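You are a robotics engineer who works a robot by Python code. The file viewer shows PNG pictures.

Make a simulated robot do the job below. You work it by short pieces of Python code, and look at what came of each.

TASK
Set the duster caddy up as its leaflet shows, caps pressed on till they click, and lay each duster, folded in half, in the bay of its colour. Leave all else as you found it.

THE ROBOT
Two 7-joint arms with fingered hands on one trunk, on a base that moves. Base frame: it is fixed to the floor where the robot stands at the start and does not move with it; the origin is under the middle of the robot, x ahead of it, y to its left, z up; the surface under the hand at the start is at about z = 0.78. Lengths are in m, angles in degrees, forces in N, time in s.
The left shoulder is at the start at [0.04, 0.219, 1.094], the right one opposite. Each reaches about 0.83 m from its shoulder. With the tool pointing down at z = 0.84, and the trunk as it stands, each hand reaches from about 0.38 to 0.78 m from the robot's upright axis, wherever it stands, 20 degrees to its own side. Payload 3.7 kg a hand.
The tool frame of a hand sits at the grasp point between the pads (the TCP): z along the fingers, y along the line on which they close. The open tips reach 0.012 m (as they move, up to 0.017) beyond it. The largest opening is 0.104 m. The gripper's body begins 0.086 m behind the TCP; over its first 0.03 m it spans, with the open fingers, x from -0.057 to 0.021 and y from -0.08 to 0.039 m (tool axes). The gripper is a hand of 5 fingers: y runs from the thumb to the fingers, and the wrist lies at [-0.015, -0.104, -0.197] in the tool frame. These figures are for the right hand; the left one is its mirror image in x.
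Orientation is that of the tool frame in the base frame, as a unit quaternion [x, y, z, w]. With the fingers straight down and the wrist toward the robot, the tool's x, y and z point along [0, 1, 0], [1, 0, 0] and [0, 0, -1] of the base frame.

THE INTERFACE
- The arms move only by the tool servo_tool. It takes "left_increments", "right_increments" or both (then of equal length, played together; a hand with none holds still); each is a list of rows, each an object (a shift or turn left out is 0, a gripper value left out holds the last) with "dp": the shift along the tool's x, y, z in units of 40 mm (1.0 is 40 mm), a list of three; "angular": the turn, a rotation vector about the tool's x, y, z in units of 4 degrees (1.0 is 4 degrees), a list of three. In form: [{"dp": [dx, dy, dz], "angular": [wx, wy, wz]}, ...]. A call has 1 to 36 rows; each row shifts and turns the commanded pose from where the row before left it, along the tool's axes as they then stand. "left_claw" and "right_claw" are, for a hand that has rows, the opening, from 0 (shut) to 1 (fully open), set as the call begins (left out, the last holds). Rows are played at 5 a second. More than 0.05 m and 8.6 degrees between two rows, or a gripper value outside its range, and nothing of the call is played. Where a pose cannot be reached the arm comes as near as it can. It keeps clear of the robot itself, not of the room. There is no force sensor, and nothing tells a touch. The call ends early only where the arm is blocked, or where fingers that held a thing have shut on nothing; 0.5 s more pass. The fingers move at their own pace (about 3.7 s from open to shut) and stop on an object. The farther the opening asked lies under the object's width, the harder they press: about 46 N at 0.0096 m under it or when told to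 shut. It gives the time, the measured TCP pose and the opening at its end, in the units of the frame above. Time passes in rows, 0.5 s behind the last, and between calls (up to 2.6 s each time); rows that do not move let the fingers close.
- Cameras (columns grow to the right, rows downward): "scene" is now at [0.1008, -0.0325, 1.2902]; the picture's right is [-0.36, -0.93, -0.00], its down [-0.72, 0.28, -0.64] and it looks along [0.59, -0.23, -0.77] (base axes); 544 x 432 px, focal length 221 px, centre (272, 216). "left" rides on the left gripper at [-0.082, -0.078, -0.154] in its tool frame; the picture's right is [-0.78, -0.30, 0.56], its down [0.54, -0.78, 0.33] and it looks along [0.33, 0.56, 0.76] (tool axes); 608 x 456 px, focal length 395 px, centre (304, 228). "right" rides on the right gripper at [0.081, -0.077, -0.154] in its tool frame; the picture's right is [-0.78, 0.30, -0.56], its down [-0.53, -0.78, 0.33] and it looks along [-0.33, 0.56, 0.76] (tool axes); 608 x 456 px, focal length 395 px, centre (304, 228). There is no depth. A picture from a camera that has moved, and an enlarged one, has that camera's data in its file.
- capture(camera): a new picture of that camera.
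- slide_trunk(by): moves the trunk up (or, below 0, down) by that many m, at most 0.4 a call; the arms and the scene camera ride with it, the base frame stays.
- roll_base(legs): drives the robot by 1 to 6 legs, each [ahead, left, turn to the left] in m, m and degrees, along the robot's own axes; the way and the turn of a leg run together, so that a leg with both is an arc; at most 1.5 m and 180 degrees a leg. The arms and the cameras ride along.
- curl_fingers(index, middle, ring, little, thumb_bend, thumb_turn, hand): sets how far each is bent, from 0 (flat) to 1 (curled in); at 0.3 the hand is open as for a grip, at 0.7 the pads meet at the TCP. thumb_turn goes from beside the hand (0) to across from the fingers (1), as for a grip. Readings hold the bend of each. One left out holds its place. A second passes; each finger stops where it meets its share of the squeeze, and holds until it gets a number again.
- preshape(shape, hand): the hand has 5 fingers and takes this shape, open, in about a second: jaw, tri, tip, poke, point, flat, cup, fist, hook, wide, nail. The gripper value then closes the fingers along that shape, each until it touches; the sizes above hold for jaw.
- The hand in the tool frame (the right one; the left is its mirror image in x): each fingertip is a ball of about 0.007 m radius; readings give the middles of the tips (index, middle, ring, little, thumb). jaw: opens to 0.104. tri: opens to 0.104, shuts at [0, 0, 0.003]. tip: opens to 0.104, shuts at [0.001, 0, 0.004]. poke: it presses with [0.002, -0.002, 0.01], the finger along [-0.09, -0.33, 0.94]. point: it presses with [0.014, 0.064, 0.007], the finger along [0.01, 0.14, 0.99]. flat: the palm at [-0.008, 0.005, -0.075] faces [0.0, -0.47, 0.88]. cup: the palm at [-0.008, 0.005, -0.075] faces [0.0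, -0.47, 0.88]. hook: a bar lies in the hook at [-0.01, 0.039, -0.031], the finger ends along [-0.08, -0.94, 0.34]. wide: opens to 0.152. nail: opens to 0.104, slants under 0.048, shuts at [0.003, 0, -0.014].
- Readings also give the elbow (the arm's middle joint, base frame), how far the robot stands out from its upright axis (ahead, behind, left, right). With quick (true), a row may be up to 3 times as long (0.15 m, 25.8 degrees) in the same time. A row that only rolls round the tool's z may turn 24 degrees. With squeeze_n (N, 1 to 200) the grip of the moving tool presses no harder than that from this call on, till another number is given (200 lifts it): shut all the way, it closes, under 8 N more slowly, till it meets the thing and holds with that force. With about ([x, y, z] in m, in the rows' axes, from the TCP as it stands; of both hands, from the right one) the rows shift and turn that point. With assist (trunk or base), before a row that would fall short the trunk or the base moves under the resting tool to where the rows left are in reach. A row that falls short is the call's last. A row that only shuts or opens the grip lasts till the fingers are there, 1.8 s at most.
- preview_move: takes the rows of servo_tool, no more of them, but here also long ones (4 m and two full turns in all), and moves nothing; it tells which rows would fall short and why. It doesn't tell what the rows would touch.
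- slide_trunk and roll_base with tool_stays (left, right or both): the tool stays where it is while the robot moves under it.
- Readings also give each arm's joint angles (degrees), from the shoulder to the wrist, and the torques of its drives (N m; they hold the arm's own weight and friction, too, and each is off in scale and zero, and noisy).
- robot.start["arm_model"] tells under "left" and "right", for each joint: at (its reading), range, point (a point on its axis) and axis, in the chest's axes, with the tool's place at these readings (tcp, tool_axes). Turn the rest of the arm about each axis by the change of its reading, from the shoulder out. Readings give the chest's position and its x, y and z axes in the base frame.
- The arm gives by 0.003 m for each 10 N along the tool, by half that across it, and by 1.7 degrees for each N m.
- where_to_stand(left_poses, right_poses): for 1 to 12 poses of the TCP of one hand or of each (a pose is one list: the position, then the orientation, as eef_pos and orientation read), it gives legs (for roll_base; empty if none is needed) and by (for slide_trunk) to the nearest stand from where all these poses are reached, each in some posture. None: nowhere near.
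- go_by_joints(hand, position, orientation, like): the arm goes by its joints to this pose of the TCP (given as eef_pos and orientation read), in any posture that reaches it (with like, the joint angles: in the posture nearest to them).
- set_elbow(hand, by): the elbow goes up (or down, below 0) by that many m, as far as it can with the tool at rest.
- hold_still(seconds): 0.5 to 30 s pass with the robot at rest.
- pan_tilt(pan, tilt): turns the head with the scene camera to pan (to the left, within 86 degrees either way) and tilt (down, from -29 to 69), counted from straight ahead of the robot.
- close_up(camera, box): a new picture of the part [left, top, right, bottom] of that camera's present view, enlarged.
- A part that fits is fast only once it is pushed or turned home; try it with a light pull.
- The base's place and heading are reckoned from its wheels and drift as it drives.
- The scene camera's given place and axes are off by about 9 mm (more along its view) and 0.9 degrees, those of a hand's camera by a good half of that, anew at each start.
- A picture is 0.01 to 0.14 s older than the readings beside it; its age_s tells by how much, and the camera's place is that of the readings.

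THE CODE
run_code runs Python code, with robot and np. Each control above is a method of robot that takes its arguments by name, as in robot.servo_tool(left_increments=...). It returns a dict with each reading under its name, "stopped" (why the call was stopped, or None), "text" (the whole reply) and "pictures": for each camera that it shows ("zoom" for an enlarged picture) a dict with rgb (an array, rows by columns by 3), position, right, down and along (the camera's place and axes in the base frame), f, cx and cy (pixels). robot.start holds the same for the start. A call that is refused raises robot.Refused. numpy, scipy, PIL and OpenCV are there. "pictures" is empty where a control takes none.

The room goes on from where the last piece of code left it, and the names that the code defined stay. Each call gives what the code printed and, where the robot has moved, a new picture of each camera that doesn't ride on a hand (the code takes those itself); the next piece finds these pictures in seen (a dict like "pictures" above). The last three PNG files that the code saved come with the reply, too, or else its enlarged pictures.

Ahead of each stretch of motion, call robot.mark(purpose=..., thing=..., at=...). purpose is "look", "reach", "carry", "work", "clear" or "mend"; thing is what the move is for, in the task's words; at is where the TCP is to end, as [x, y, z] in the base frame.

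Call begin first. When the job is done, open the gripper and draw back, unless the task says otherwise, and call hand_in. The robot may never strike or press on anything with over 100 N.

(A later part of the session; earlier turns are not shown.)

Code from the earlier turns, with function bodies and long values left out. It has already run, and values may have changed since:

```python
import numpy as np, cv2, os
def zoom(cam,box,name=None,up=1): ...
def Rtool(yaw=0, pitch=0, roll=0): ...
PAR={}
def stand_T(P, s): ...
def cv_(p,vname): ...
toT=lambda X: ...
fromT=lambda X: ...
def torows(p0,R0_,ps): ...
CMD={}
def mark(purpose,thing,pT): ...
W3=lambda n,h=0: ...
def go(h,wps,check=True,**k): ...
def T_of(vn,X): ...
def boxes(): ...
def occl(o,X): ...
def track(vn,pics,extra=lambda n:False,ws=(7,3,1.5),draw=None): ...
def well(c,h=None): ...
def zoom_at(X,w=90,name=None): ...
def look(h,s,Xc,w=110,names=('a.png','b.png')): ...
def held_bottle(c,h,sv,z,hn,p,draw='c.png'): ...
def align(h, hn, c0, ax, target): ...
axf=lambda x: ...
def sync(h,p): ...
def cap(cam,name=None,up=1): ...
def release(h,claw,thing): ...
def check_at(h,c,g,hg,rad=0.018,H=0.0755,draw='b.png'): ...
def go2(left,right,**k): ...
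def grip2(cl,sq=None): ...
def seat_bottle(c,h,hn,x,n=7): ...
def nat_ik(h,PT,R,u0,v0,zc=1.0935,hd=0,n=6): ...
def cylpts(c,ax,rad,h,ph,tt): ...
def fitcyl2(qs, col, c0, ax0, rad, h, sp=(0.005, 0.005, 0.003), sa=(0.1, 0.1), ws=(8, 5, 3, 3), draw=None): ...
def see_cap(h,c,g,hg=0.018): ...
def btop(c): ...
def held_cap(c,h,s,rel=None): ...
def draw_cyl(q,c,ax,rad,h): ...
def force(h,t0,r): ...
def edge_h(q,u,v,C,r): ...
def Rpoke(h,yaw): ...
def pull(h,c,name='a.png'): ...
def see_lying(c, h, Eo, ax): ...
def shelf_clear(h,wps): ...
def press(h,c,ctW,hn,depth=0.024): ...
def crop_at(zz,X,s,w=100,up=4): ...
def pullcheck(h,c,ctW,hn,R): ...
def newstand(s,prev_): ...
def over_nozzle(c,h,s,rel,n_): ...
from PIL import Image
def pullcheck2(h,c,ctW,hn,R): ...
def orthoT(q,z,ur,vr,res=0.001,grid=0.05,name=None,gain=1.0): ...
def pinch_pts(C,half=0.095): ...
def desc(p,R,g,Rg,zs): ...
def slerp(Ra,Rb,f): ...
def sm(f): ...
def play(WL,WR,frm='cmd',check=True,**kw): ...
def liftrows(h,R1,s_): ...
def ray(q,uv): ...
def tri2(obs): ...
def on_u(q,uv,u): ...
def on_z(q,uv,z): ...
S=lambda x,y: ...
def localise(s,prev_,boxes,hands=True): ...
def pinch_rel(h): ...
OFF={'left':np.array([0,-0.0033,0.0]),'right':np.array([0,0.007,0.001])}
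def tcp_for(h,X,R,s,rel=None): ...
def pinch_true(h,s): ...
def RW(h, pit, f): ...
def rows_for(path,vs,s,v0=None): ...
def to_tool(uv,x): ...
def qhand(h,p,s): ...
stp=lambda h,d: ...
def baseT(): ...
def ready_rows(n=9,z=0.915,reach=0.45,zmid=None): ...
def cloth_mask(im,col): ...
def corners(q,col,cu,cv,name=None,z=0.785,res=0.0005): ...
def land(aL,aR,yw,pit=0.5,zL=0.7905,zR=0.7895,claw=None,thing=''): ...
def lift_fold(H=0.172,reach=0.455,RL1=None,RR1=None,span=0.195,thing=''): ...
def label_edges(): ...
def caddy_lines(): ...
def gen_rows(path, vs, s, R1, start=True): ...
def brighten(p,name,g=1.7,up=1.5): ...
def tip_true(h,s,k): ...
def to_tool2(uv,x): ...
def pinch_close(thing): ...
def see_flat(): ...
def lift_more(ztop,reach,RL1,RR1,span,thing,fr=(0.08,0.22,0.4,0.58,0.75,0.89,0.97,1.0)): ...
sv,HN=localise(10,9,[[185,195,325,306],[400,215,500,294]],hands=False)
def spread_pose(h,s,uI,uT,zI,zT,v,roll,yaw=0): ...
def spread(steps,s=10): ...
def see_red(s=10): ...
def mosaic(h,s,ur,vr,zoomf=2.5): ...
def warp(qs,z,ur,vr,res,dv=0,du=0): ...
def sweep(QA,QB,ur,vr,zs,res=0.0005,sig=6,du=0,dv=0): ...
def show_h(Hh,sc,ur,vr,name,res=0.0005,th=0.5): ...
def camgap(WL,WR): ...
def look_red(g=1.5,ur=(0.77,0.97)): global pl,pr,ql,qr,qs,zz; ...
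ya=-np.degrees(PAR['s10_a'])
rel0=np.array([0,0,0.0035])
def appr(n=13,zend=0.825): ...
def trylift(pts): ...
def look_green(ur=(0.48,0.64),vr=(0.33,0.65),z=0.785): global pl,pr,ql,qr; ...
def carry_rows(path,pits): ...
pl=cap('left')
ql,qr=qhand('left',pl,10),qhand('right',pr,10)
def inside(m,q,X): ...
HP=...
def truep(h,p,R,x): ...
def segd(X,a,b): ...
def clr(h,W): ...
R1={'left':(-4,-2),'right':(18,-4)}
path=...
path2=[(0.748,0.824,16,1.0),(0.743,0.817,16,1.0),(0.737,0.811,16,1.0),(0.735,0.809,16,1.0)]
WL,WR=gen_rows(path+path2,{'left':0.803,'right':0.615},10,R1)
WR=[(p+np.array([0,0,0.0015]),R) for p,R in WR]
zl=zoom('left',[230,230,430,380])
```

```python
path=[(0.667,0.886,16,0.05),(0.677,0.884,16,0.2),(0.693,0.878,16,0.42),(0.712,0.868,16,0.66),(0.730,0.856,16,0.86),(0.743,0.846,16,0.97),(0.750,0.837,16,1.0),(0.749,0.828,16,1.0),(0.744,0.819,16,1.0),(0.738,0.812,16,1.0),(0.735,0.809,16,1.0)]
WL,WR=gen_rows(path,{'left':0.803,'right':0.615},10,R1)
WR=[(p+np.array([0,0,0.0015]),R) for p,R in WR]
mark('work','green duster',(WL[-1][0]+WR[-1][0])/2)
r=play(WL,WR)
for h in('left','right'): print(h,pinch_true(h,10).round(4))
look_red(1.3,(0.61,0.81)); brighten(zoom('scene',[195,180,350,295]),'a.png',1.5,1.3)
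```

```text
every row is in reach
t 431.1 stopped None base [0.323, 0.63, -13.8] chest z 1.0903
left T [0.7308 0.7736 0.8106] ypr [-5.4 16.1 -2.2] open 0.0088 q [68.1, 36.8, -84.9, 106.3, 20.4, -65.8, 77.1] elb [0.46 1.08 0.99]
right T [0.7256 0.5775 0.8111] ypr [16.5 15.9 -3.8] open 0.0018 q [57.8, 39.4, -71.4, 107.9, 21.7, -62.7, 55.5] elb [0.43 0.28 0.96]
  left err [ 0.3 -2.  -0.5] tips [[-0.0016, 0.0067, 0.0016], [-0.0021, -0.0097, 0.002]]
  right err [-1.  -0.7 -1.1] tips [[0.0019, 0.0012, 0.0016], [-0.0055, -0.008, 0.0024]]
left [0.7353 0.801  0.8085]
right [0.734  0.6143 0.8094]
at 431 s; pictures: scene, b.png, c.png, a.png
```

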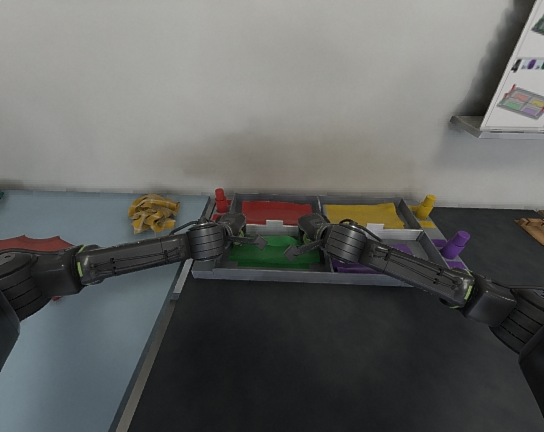

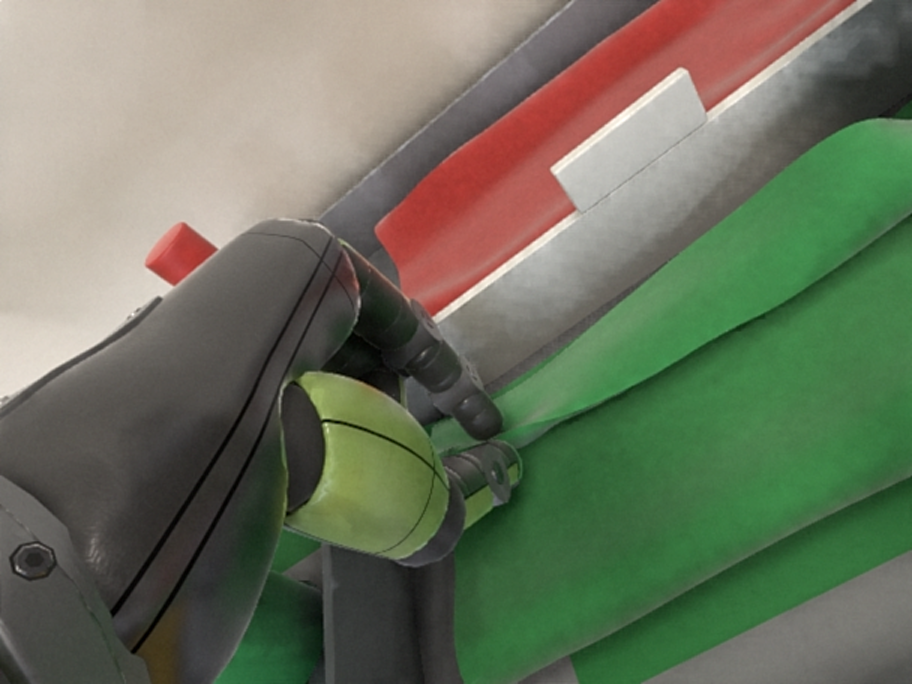

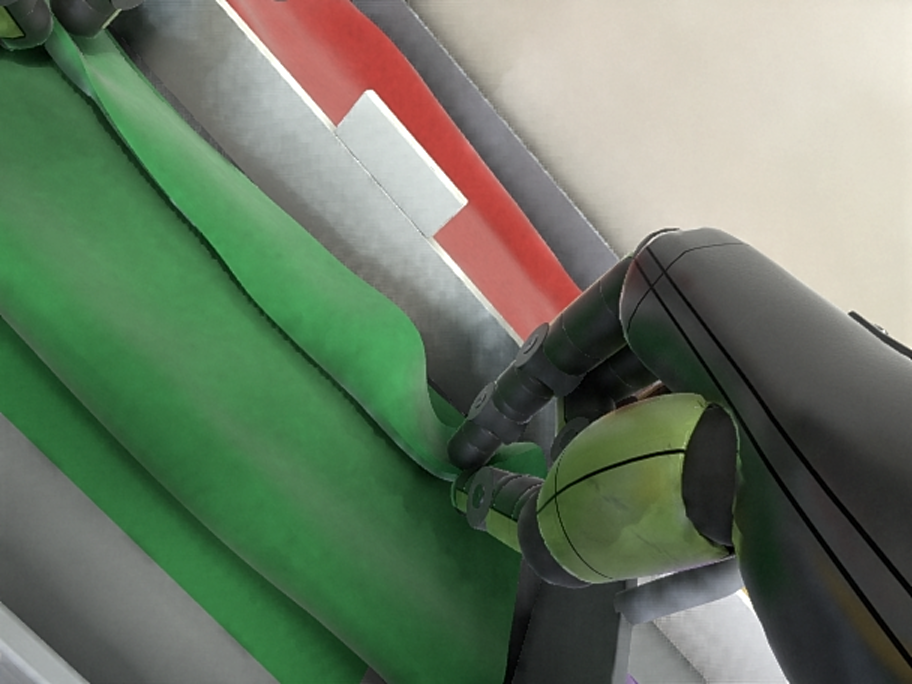

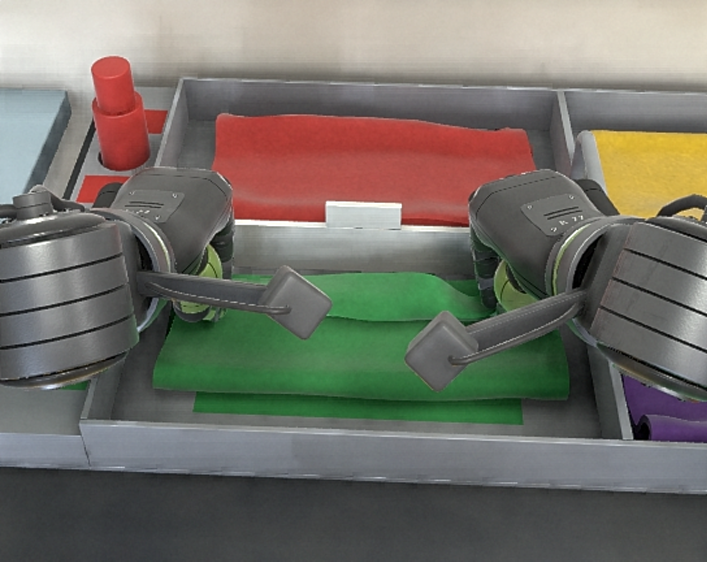

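```python
Image.fromarray(np.vstack([orthoT(x,0.80,(0.63,0.80),(0.56,0.86),0.0003,gain=1.4,grid=0.02) for x in(ql,qr)])).save('a.png')
zr=zoom('right',[130,120,350,330]); brighten(zr,'c.png',1.5,1.5)
zl=zoom('left',[300,120,560,320]); brighten(zl,'b.png',1.5,1.5)
```

```text
at 431 s; pictures: a.png, c.png, b.png
```

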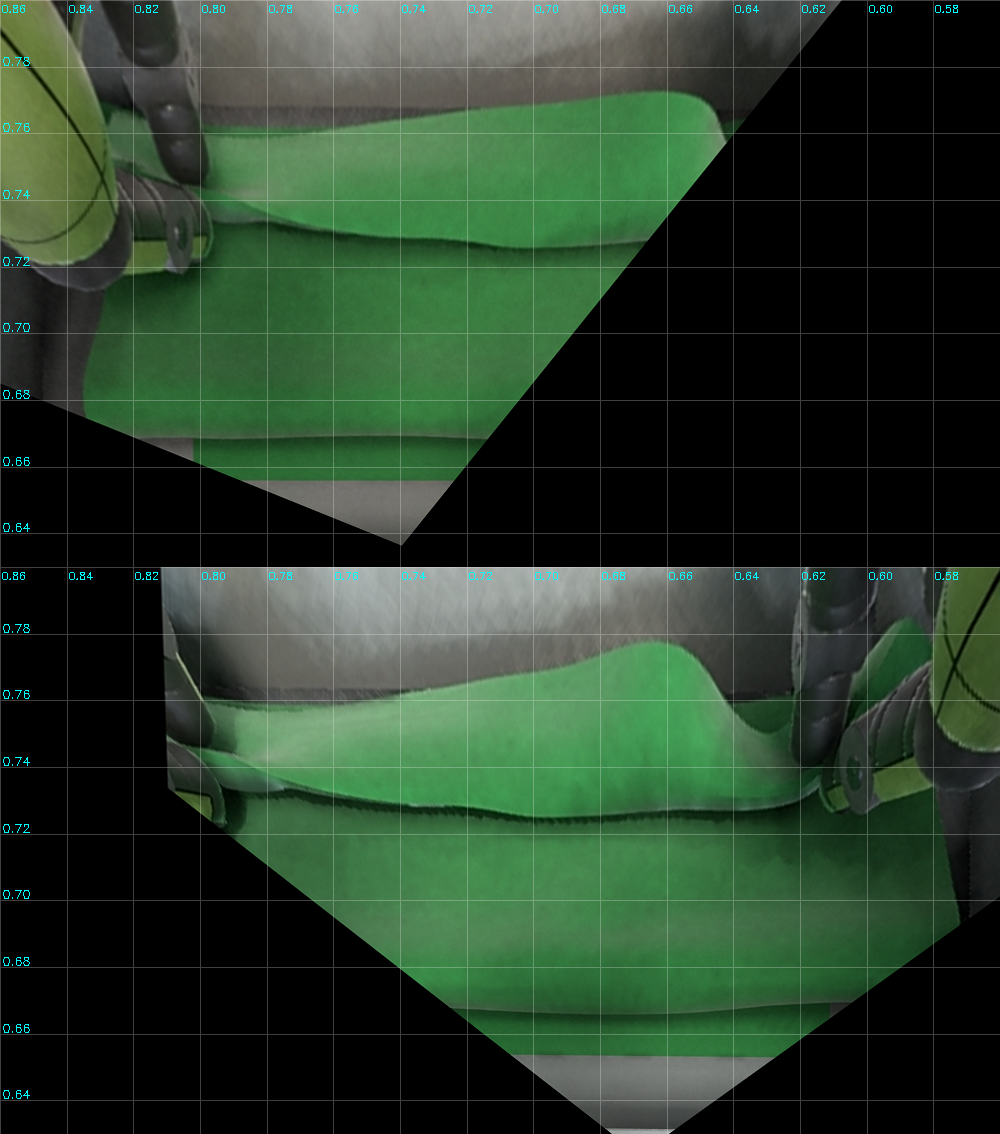

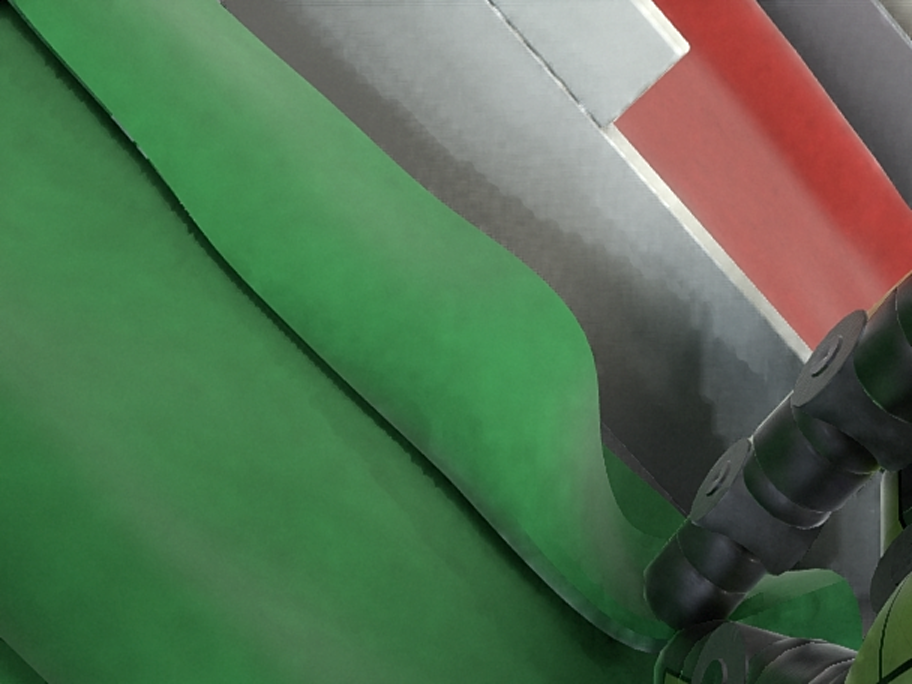

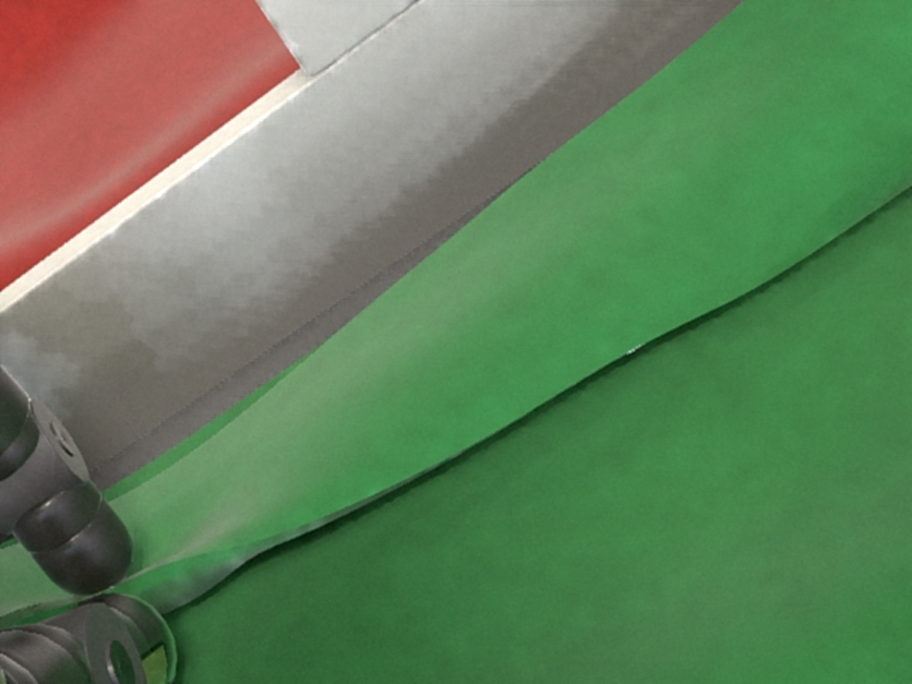

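```python
REL={h:pinch_rel(h) for h in('left','right')}
path=[(0.732,0.809,10,0.4),(0.729,0.809,10,0.85),(0.728,0.809,10,1),(0.728,0.809,10,1),(0.728,0.810,10,1),(0.728,0.815,10,1),(0.728,0.827,10,1),(0.727,0.845,10,1),(0.723,0.867,10,1),(0.714,0.89,10,1),(0.702,0.908,10,1),(0.692,0.918,10,1),(0.688,0.92,10,1)]
WL,WR=gen_rows(path,{'left':0.802,'right':0.616},10,R1)
WR=[(p+np.array([0,0,0.0015]),R) for p,R in WR]
print(camgap(WL,WR)); cL,cR=clr('left',WL),clr('right',WR); print(cL,cR); assert min(cL+cR)>=6
mark('clear','green duster',(WL[-1][0]+WR[-1][0])/2)
r=play(WL,WR,left_claw=0.22,right_claw=0.22)
look_red(1.3,(0.61,0.81)); brighten(zoom('scene',[195,180,350,295]),'d.png',1.5,1.3)
```

```text
[0.076 0.073 0.072 0.072 0.072 0.072 0.072 0.072 0.072 0.072 0.072 0.072
 0.072]
[13, 14, 14, 14, 14, 15, 20, 31, 36, 48, 62, 71, 73] [10, 11, 11, 11, 12, 14, 21, 35, 55, 75, 93, 104, 107]
every row is in reach
t 434.2 stopped None base [0.323, 0.63, -13.8] chest z 1.0897
left T [0.6841 0.7737 0.922 ] ypr [-5.3  9.9 -1.9] open 0.0227 q [82.1, 38.8, -78.8, 117.1, 43.2, -81.5, 72.7] elb [0.47 1.09 1.06]
right T [0.6796 0.5793 0.9217] ypr [16.6 10.1 -4. ] open 0.0256 q [71.3, 40.3, -65.8, 118.7, 41.8, -82.3, 53.1] elb [0.45 0.27 1.02]
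  left err [ 0.4 -2.1  0. ] tips [[-0.0001, 0.0179, 0.0041], [-0.0002, -0.0191, 0.0031]]
  right err [-0.3 -1.2 -1.2] tips [[0.0003, 0.0195, 0.0045], [0.0005, -0.0201, 0.0027]]
at 434 s; pictures: scene, c.png, a.png, d.png
```

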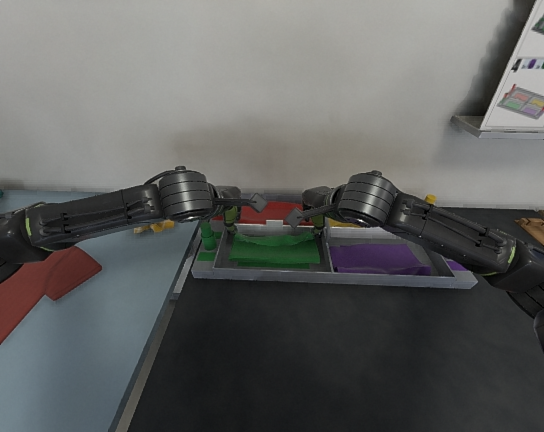

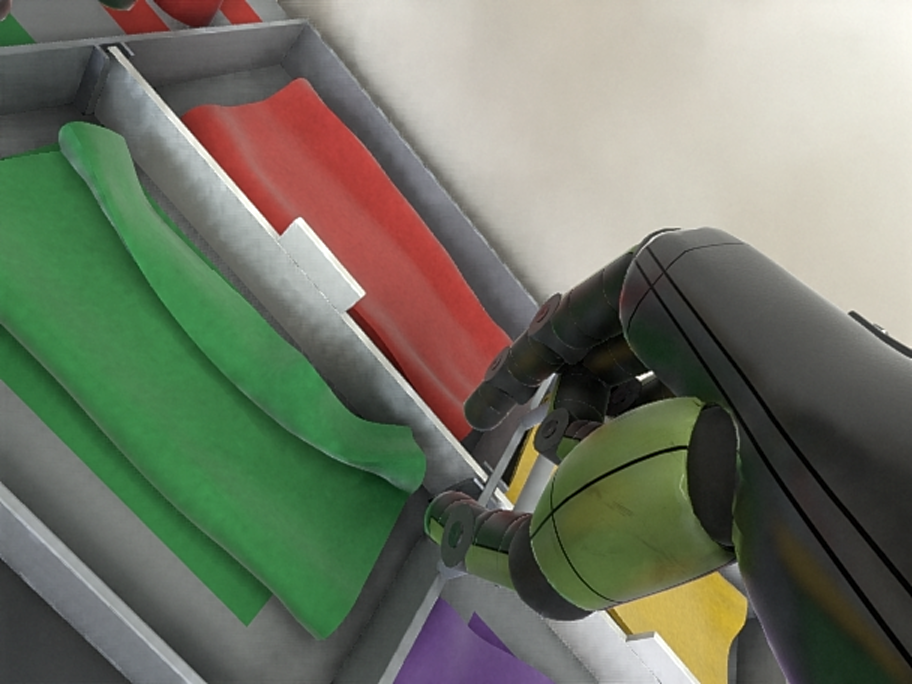

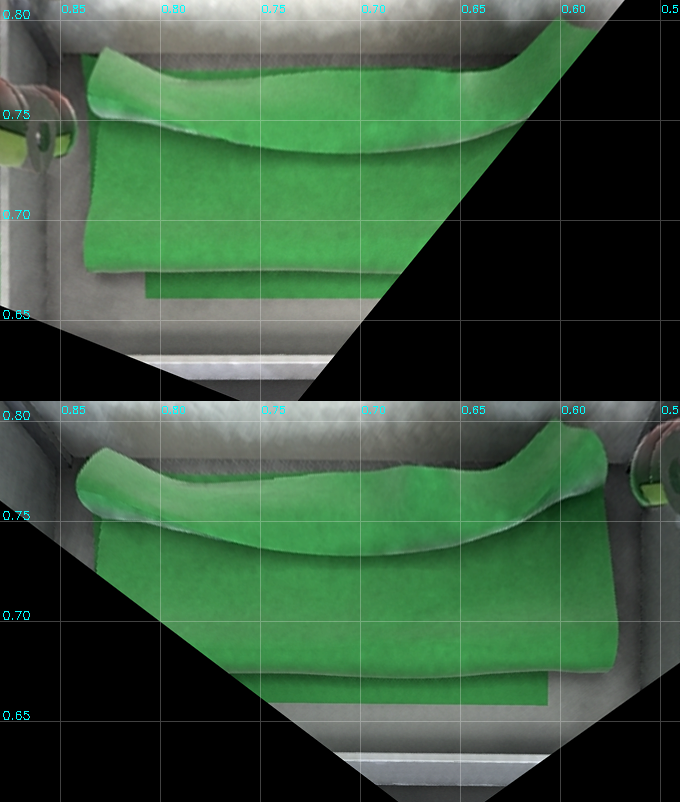

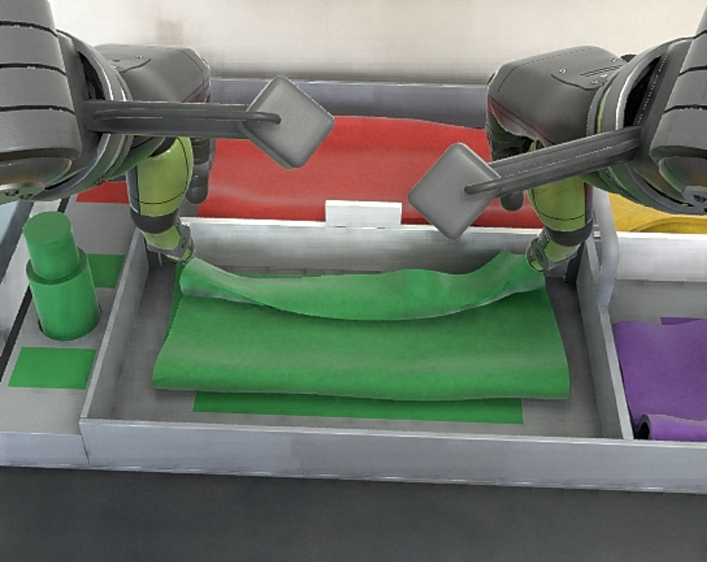

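```python
ur,vr=(0.655,0.795),(0.57,0.85)
QL=mosaic('left',10,ur,vr); QR=mosaic('right',10,ur,vr)
zs=np.arange(0.783,0.835,0.001)
Hh,sc=sweep(QL,QR,ur,vr,zs,du=0.002,dv=-0.004,sig=8)
show_h(Hh,sc,ur,vr,'a.png',th=0.35)
z5=zoom('scene',[220,225,275,265]); z6=zoom('scene',[275,225,330,265]); brighten(z5,'b.png',1.6,1.3); brighten(z6,'c.png',1.6,1.3)
```

```text
at 434 s; pictures: a.png, b.png, c.png
```

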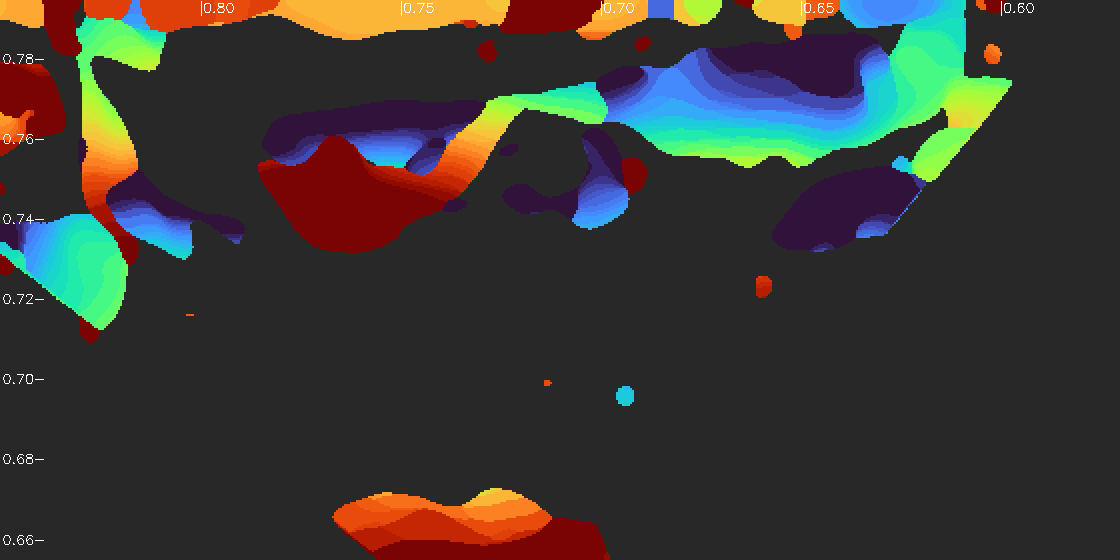

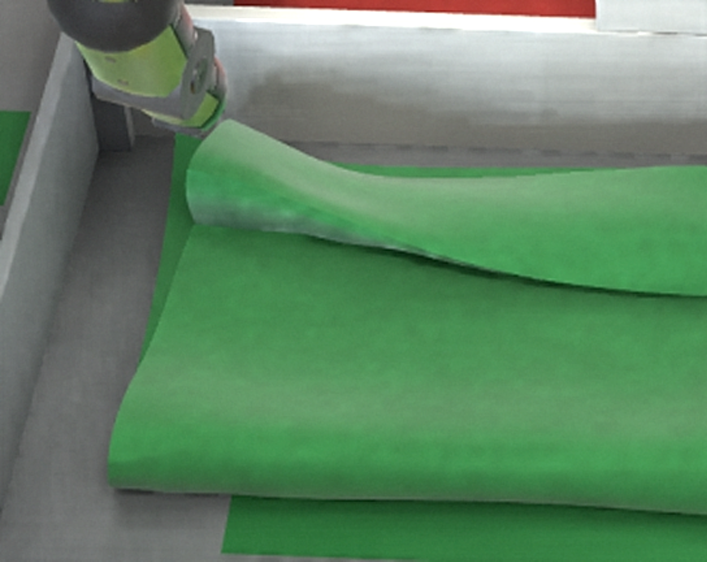

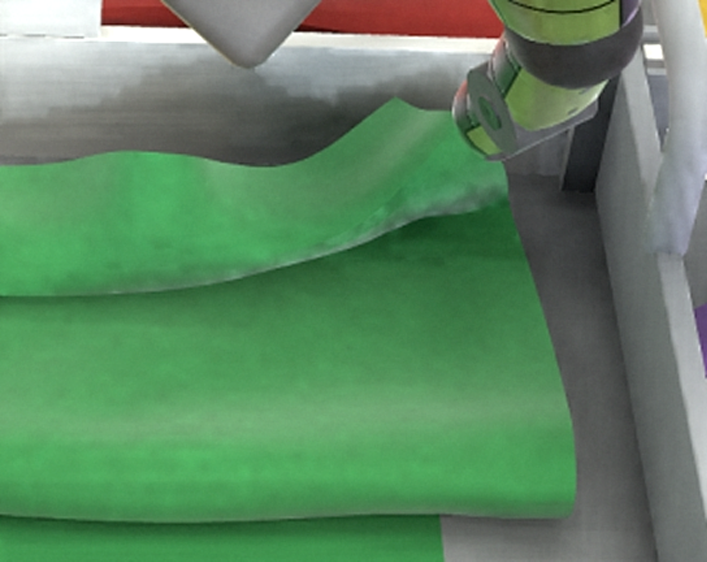

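```python
q5,q6=cv_(z5,sv),cv_(z6,sv)
A=lambda x:np.array(x)/1.3; B=lambda x:np.array(x)/1.5
print('left top corner',tri2([(q5,A([230,120])),(qr,B([124,137]))]))
print('right top corner',tri2([(q6,A([398,98])),(qr,B([410,428]))]))
print('left low corner',on_z(q5,A([176,134]),0.787))
for nm,pt,ur_ in(('pleat mid',(q6,A([20,295])),0.7325),('edge mid',(q6,A([20,166])),0.774),('fold',(q6,A([20,517])),0.672)):
    c=toT(qr['position']); out=[]
    for z in np.arange(0.787,0.83,0.002):
        X=on_z(pt[0],pt[1],z); uf=c[0]+(X[0]-c[0])*(c[2]-0.787)/(c[2]-z); out.append((abs(uf-ur_),X))
    print(nm,min(out,key=lambda t:t[0]))
zr=zoom('right',[10,60,150,165]); brighten(zr,'a.png',1.5,1.3)
zr2=zoom('right',[180,240,320,345]); brighten(zr2,'c.png',1.5,1.3)
brighten(pl,'b.png',1.3)
```

```text
left top corner (array([0.7806, 0.823 , 0.7952]), [0.2, 0.2])
right top corner (array([0.7606, 0.6151, 0.8324]), [0.3, 0.3])
left low corner [0.7834 0.8377 0.787 ]
pleat mid (np.float64(0.0001391760808908682), array([0.7181, 0.7   , 0.809 ]))
edge mid (np.float64(7.116947382435068e-05), array([0.7483, 0.7009, 0.819 ]))
fold (np.float64(7.675456866618191e-05), array([0.6694, 0.6985, 0.793 ]))
at 434 s; pictures: a.png, c.png, b.png
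```

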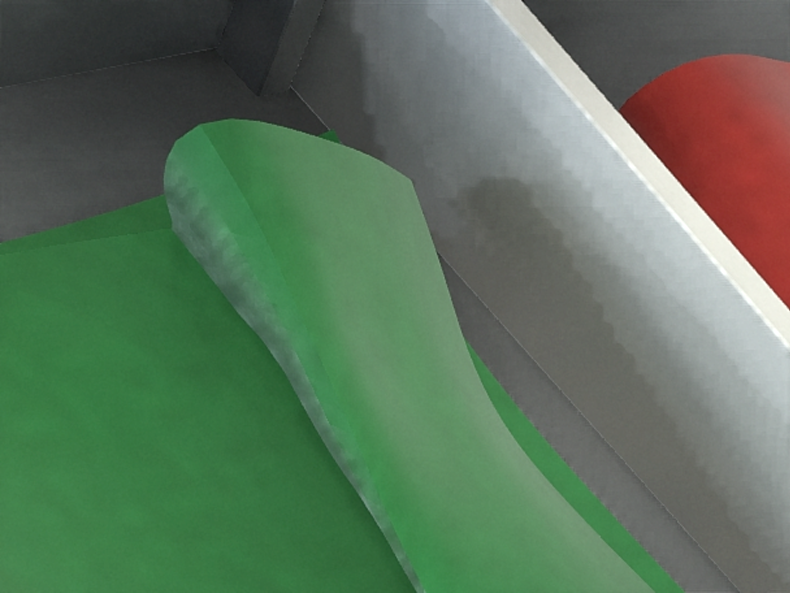

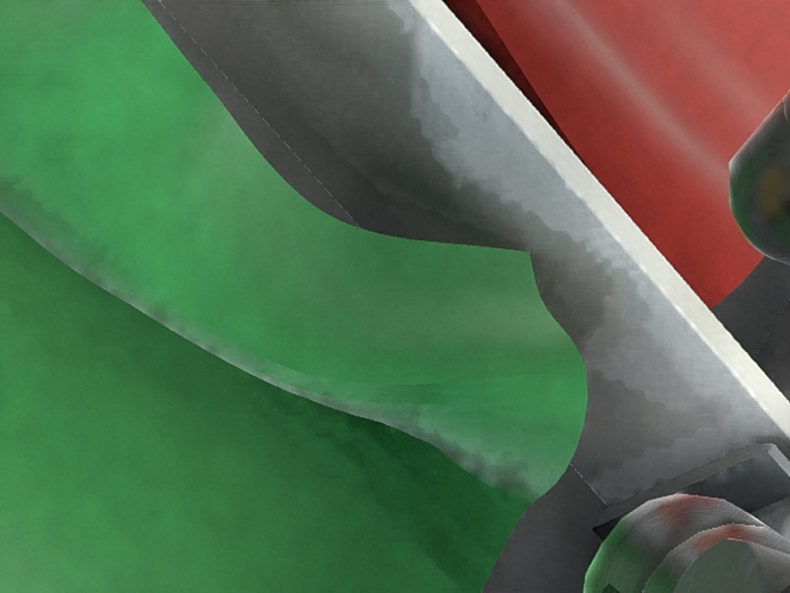

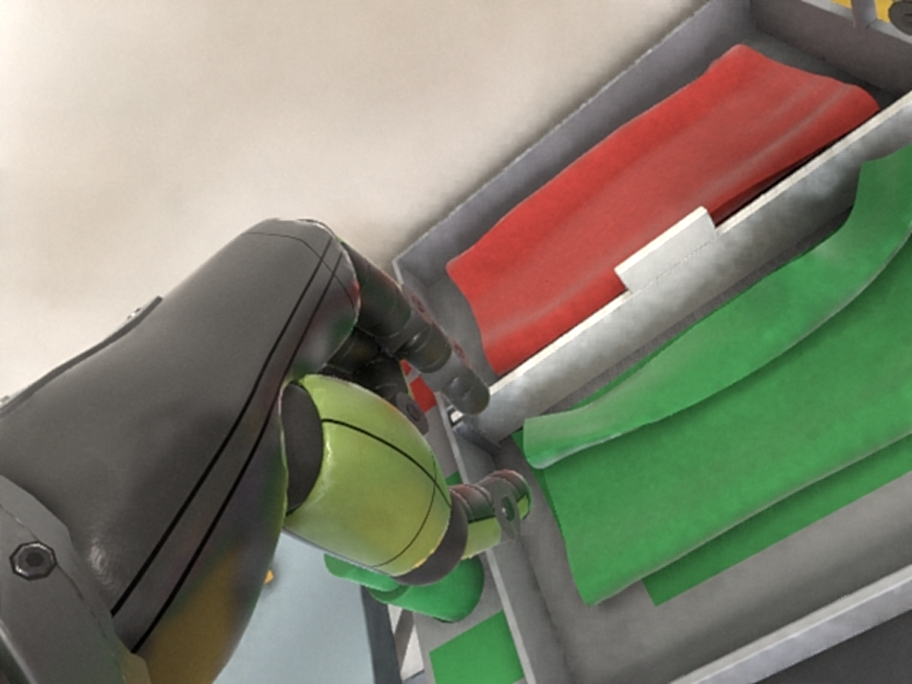

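```python
print('right top corner (left cam)',tri2([(q6,A([398,98])),(ql,B([863,163]))]), 'left top corner (left cam)',tri2([(q5,A([230,120])),(ql,B([524,418]))]))
def pose2(h,uT,zT,half,pit,v,roll=3,yaw=0):
    R=Rtool(ya+yaw,pit,roll); return (tcp_for(h,[uT,v,zT],R,10,np.array([0,-half,0.003])),R)
half0=(0.0145+0.104*0.125)/2
gR=pose2('right',0.681,0.7935,half0,14,0.702)
pR,RR=CMD['right']; pL,RL=CMD['left']
gLp=tcp_for('left',[0.685,0.865,0.955],RL,10,rel0)
n=9; WL=[];WR=[]
zf=[0.02,0.08,0.2,0.38,0.58,0.76,0.89,0.97,1.0]; xf=[0.07,0.24,0.48,0.72,0.9,0.98,1,1,1]
for i in range(n):
    x=pR+(gR[0]-pR)*xf[i]; x[2]=pR[2]+(gR[0][2]-pR[2])*zf[i]; WR.append((x,slerp(RR,gR[1],xf[i])))
    f=min(1,sm((i+1.5)/5)); WL.append((pL+(gLp-pL)*f,RL))
print(camgap(WL,WR),clr('left',WL),clr('right',WR))
print(robot.preview_move(left_increments=torows(*CMD['left'],WL),right_increments=torows(*CMD['right'],WR))['text'])
```

```text
right top corner (left cam) (array([0.7866, 0.6103, 0.8066]), [0.3, 0.3]) left top corner (left cam) (array([0.7801, 0.8237, 0.7967]), [1.1, 1.1])
[0.08  0.085 0.092 0.106 0.121 0.14  0.156 0.165 0.169] [74, 77, 82, 86, 87, 87, 87, 87, 87] [107, 105, 102, 97, 92, 88, 86, 85, 85]
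every row is in reach
left fingertips at the last pose, as now bent (base frame): [[0.875, 0.646, 0.958], [0.85, 0.666, 1.005], [0.851, 0.683, 1.011], [0.853, 0.694, 1.017], [0.84, 0.658, 0.952]]
right fingertips at the last pose, as now bent (base frame): [[0.84, 0.478, 0.798], [0.804, 0.476, 0.841], [0.795, 0.461, 0.848], [0.789, 0.45, 0.853], [0.803, 0.488, 0.79]]
at 434 s; pictures: scene
```

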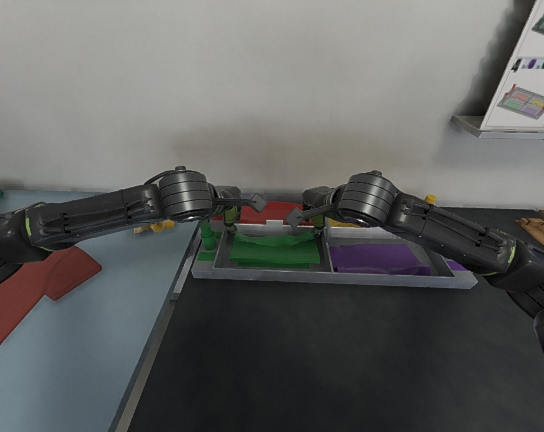

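```python
def prof(q,v,z=0.785):
    im=orthoT(q,z,(0.64,0.81),(v-0.002,v+0.002),0.0002,grid=0).astype(float).mean(1); g=im[:,1]-(im[:,0]+im[:,2])/2; L=im.mean(1)
    us=0.81-np.arange(len(g))*0.0002
    from scipy.ndimage import gaussian_filter1d as gf
    from scipy.signal import find_peaks
    d=np.abs(gf(g,2,order=1))+np.abs(gf(L,2,order=1)); pk,_=find_peaks(d,height=0.5,distance=8)
    return [(round(us[i],4),round(d[i],1)) for i in pk]
zA=zoom('scene',[255,225,295,265]); qA=cv_(zA,sv)
for nm,q in(('scene',qA),('left',qhand('left',zoom('left',[420,160,608,380]),10)),('right',qhand('right',zoom('right',[60,160,280,380]),10))):
    print(nm,toT(q['position']).round(3),[(float(a),float(b)) for a,b in prof(q,0.70)])
```

```text
scene [0.297 0.7   1.292] [(0.8082, 0.6), (0.8044, 0.7), (0.8018, 0.6), (0.7992, 2.0), (0.7976, 0.9), (0.784, 1.0), (0.781, 5.8), (0.7706, 0.6), (0.7428, 0.6), (0.7404, 0.6), (0.7386, 6.3), (0.737, 3.3), (0.7344, 0.6), (0.7314, 0.8), (0.6972, 0.7), (0.695, 0.7), (0.6866, 1.1), (0.6808, 0.7), (0.6758, 4.5), (0.6742, 1.8), (0.6718, 1.7), (0.6696, 14.0)]
left [0.576 0.738 1.071] [(0.8094, 0.7), (0.8066, 0.7), (0.8042, 0.6), (0.7988, 0.9), (0.795, 1.9), (0.785, 1.8), (0.783, 0.5), (0.7784, 4.6), (0.776, 2.7), (0.7372, 0.7), (0.7348, 4.9), (0.7294, 1.5), (0.6812, 0.7), (0.6744, 4.9), (0.6728, 1.4), (0.6702, 1.1), (0.6616, 10.1), (0.6502, 3.0), (0.648, 2.7)]
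right [0.56  0.677 1.052] [(0.8094, 1.0), (0.8044, 0.7), (0.7976, 0.5), (0.7944, 1.8), (0.7822, 2.1), (0.7792, 0.6), (0.7764, 5.9), (0.7382, 0.5), (0.7342, 6.3), (0.7326, 1.0), (0.7308, 0.8), (0.7288, 1.6), (0.6816, 0.5), (0.6798, 0.7), (0.6772, 0.9), (0.673, 4.7), (0.6696, 1.7), (0.6674, 0.7), (0.6596, 11.1), (0.6446, 0.6), (0.6424, 0.9)]
at 434 s; pictures: 1000_zoom.png, 1001_zoom.png, 1002_zoom.png
```

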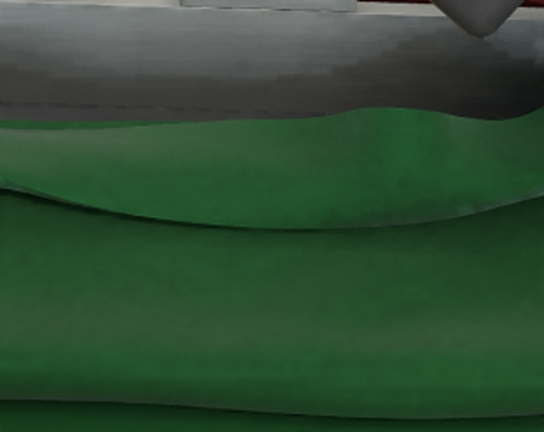

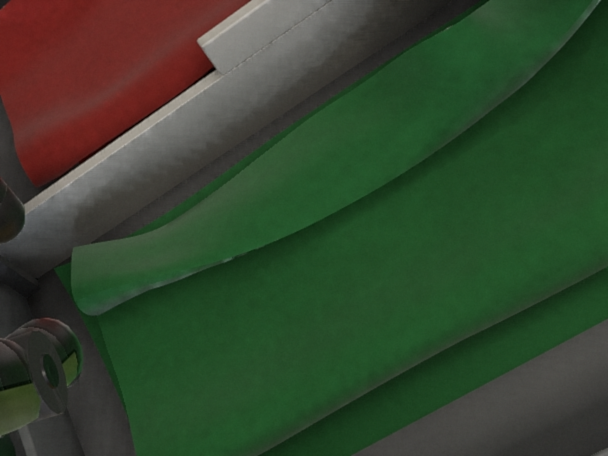

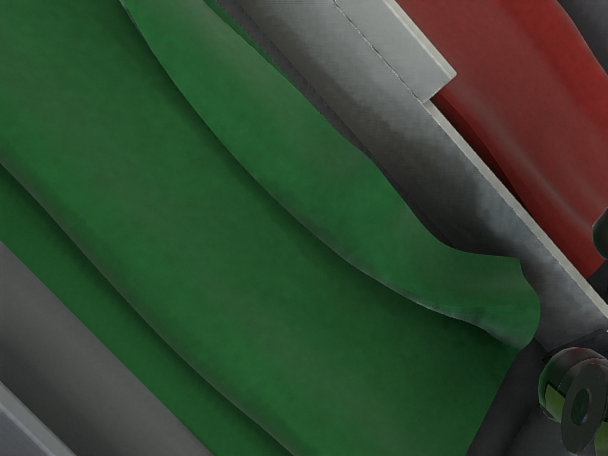

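```python
gR=pose2('right',0.684,0.7935,half0,14,0.702)
WL=[];WR=[]
for i in range(n):
    x=pR+(gR[0]-pR)*xf[i]; x[2]=pR[2]+(gR[0][2]-pR[2])*zf[i]; WR.append((x,slerp(RR,gR[1],xf[i])))
    f=min(1,sm((i+1.5)/5)); WL.append((pL+(gLp-pL)*f,RL))
mark('mend','green duster',gR[0])
r=play(WL,WR,right_claw=0.125)
print([tip_true('right',10,k).round(4) for k in(0,4)],r['right_bend'])
look_red(1.3,(0.61,0.81)); brighten(pl,'a.png',1.3); brighten(zoom('scene',[195,180,350,295]),'b.png',1.5,1.3)
```

```text
every row is in reach
t 437.0 stopped None base [0.323, 0.63, -13.8] chest z 1.0893
left T [0.6807 0.8348 0.9583] ypr [-5.5  9.8 -2.1] open 0.0227 q [84.4, 49.3, -74.0, 119.6, 51.3, -79.2, 64.8] elb [0.43 1.13 1.07]
right T [0.688  0.6626 0.7996] ypr [-1.5 13.9  3. ] open 0.0142 q [58.6, 23.2, -77.5, 107.4, 12.6, -85.1, 80.2] elb [0.46 0.36 0.94]
  left err [ 0.2 -2.5 -0.1] tips [[-0.0001, 0.0179, 0.0041], [-0.0002, -0.0191, 0.0031]]
  right err [-0.4 -0.8  0.9] tips [[0.0009, 0.0131, 0.0044], [0.0, -0.013, 0.0019]]
[array([0.71  , 0.7022, 0.7995]), array([0.6841, 0.7012, 0.7956])] [0.65, 0.93, 0.95, 0.96, 0.64, 1.0]
at 437 s; pictures: scene, c.png, a.png, b.png
```

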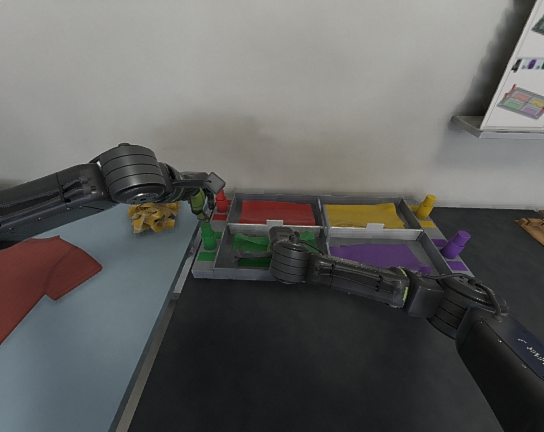

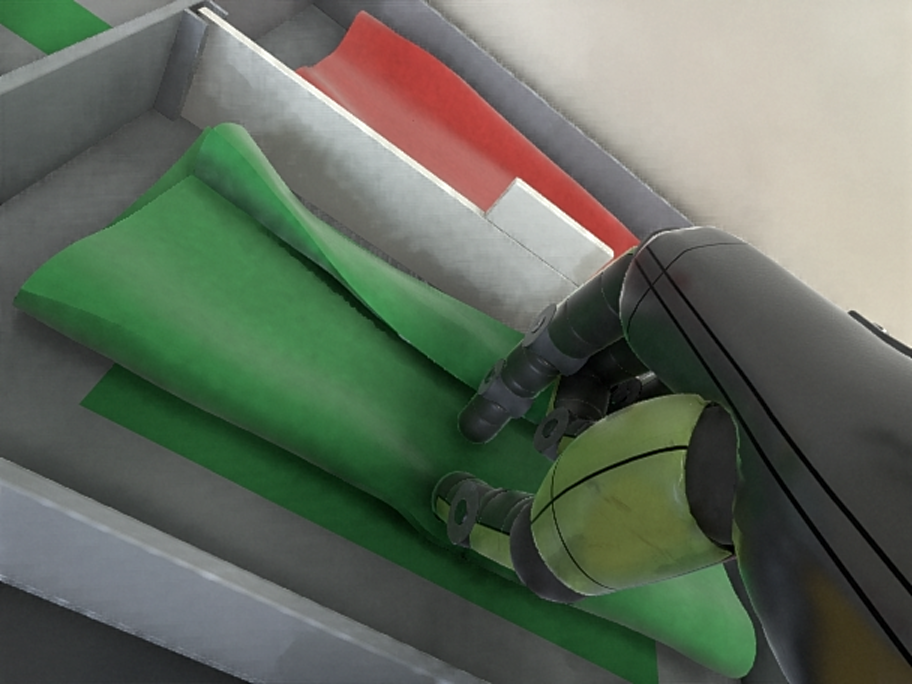

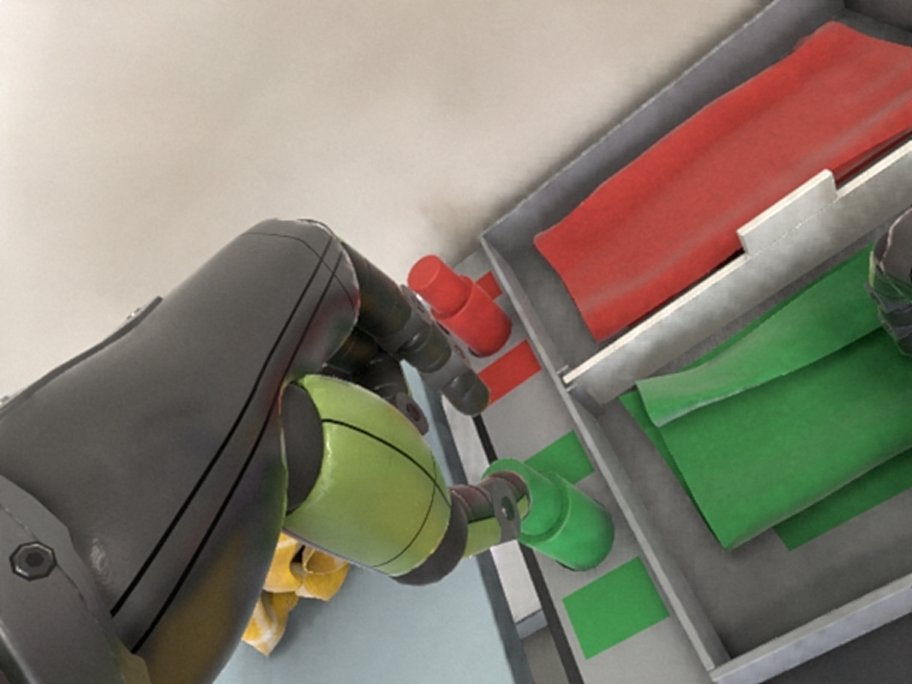

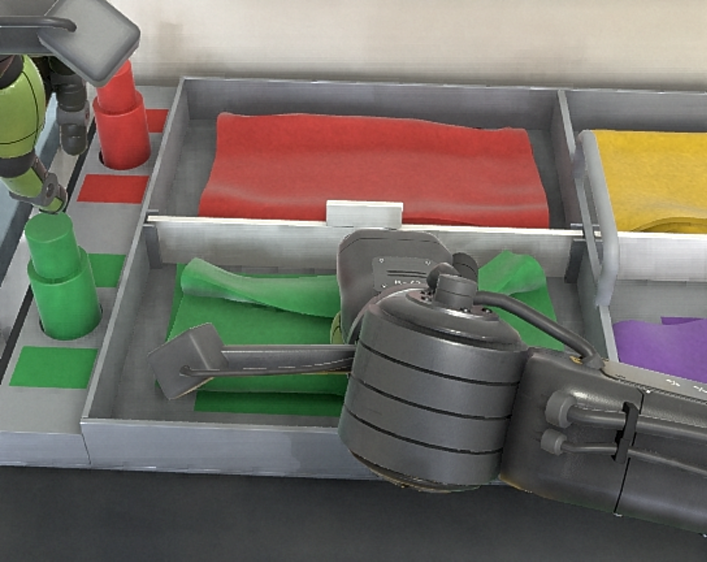

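```python
WR=[];WL=[]
hEnd=(0.0145+0.104*0.76)/2
for i in range(13):
    t=0.2*(i+1); hf=min(hEnd,half0+0.014*t); uT=max(0.664,0.684-(hf-half0)); pit=np.degrees(np.arcsin(0.0066/(2*hf)))
    WR.append(pose2('right',uT,0.7935+0.0012*min(1,(i+1)/4),hf,pit,0.702)); WL.append(CMD['left'])
mark('mend','green duster',WR[-1][0])
r=play(WL,WR,right_claw=0.76)
print([tip_true('right',10,k).round(4) for k in(0,4)],r['right_bend'])
look_red(1.3,(0.61,0.81)); brighten(pl,'a.png',1.3); brighten(zoom('scene',[195,180,350,295]),'b.png',1.5,1.3)
```

```text
every row is in reach
t 439.8 stopped None base [0.3231, 0.63, -13.8] chest z 1.0892
left T [0.6808 0.8349 0.9583] ypr [-5.5  9.8 -2.1] open 0.0227 q [84.4, 49.3, -74.0, 119.7, 51.3, -79.3, 64.8] elb [0.43 1.13 1.07]
right T [0.7016 0.6627 0.799 ] ypr [-1.6  3.9  2.9] open 0.0781 q [62.0, 21.1, -74.0, 99.5, 26.4, -84.3, 74.0] elb [0.48 0.37 0.95]
  left err [ 0.3 -2.4 -0.1] tips [[-0.0001, 0.0179, 0.0041], [-0.0002, -0.0191, 0.0031]]
  right err [-0.6 -0.3 -1. ] tips [[0.0003, 0.047, 0.0048], [-0.0002, -0.0477, 0.0034]]
[array([0.7571, 0.702 , 0.7985]), array([0.6625, 0.7015, 0.7933])] [0.39, 0.93, 0.95, 0.96, 0.4, 0.99]
at 440 s; pictures: scene, c.png, a.png, b.png
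```

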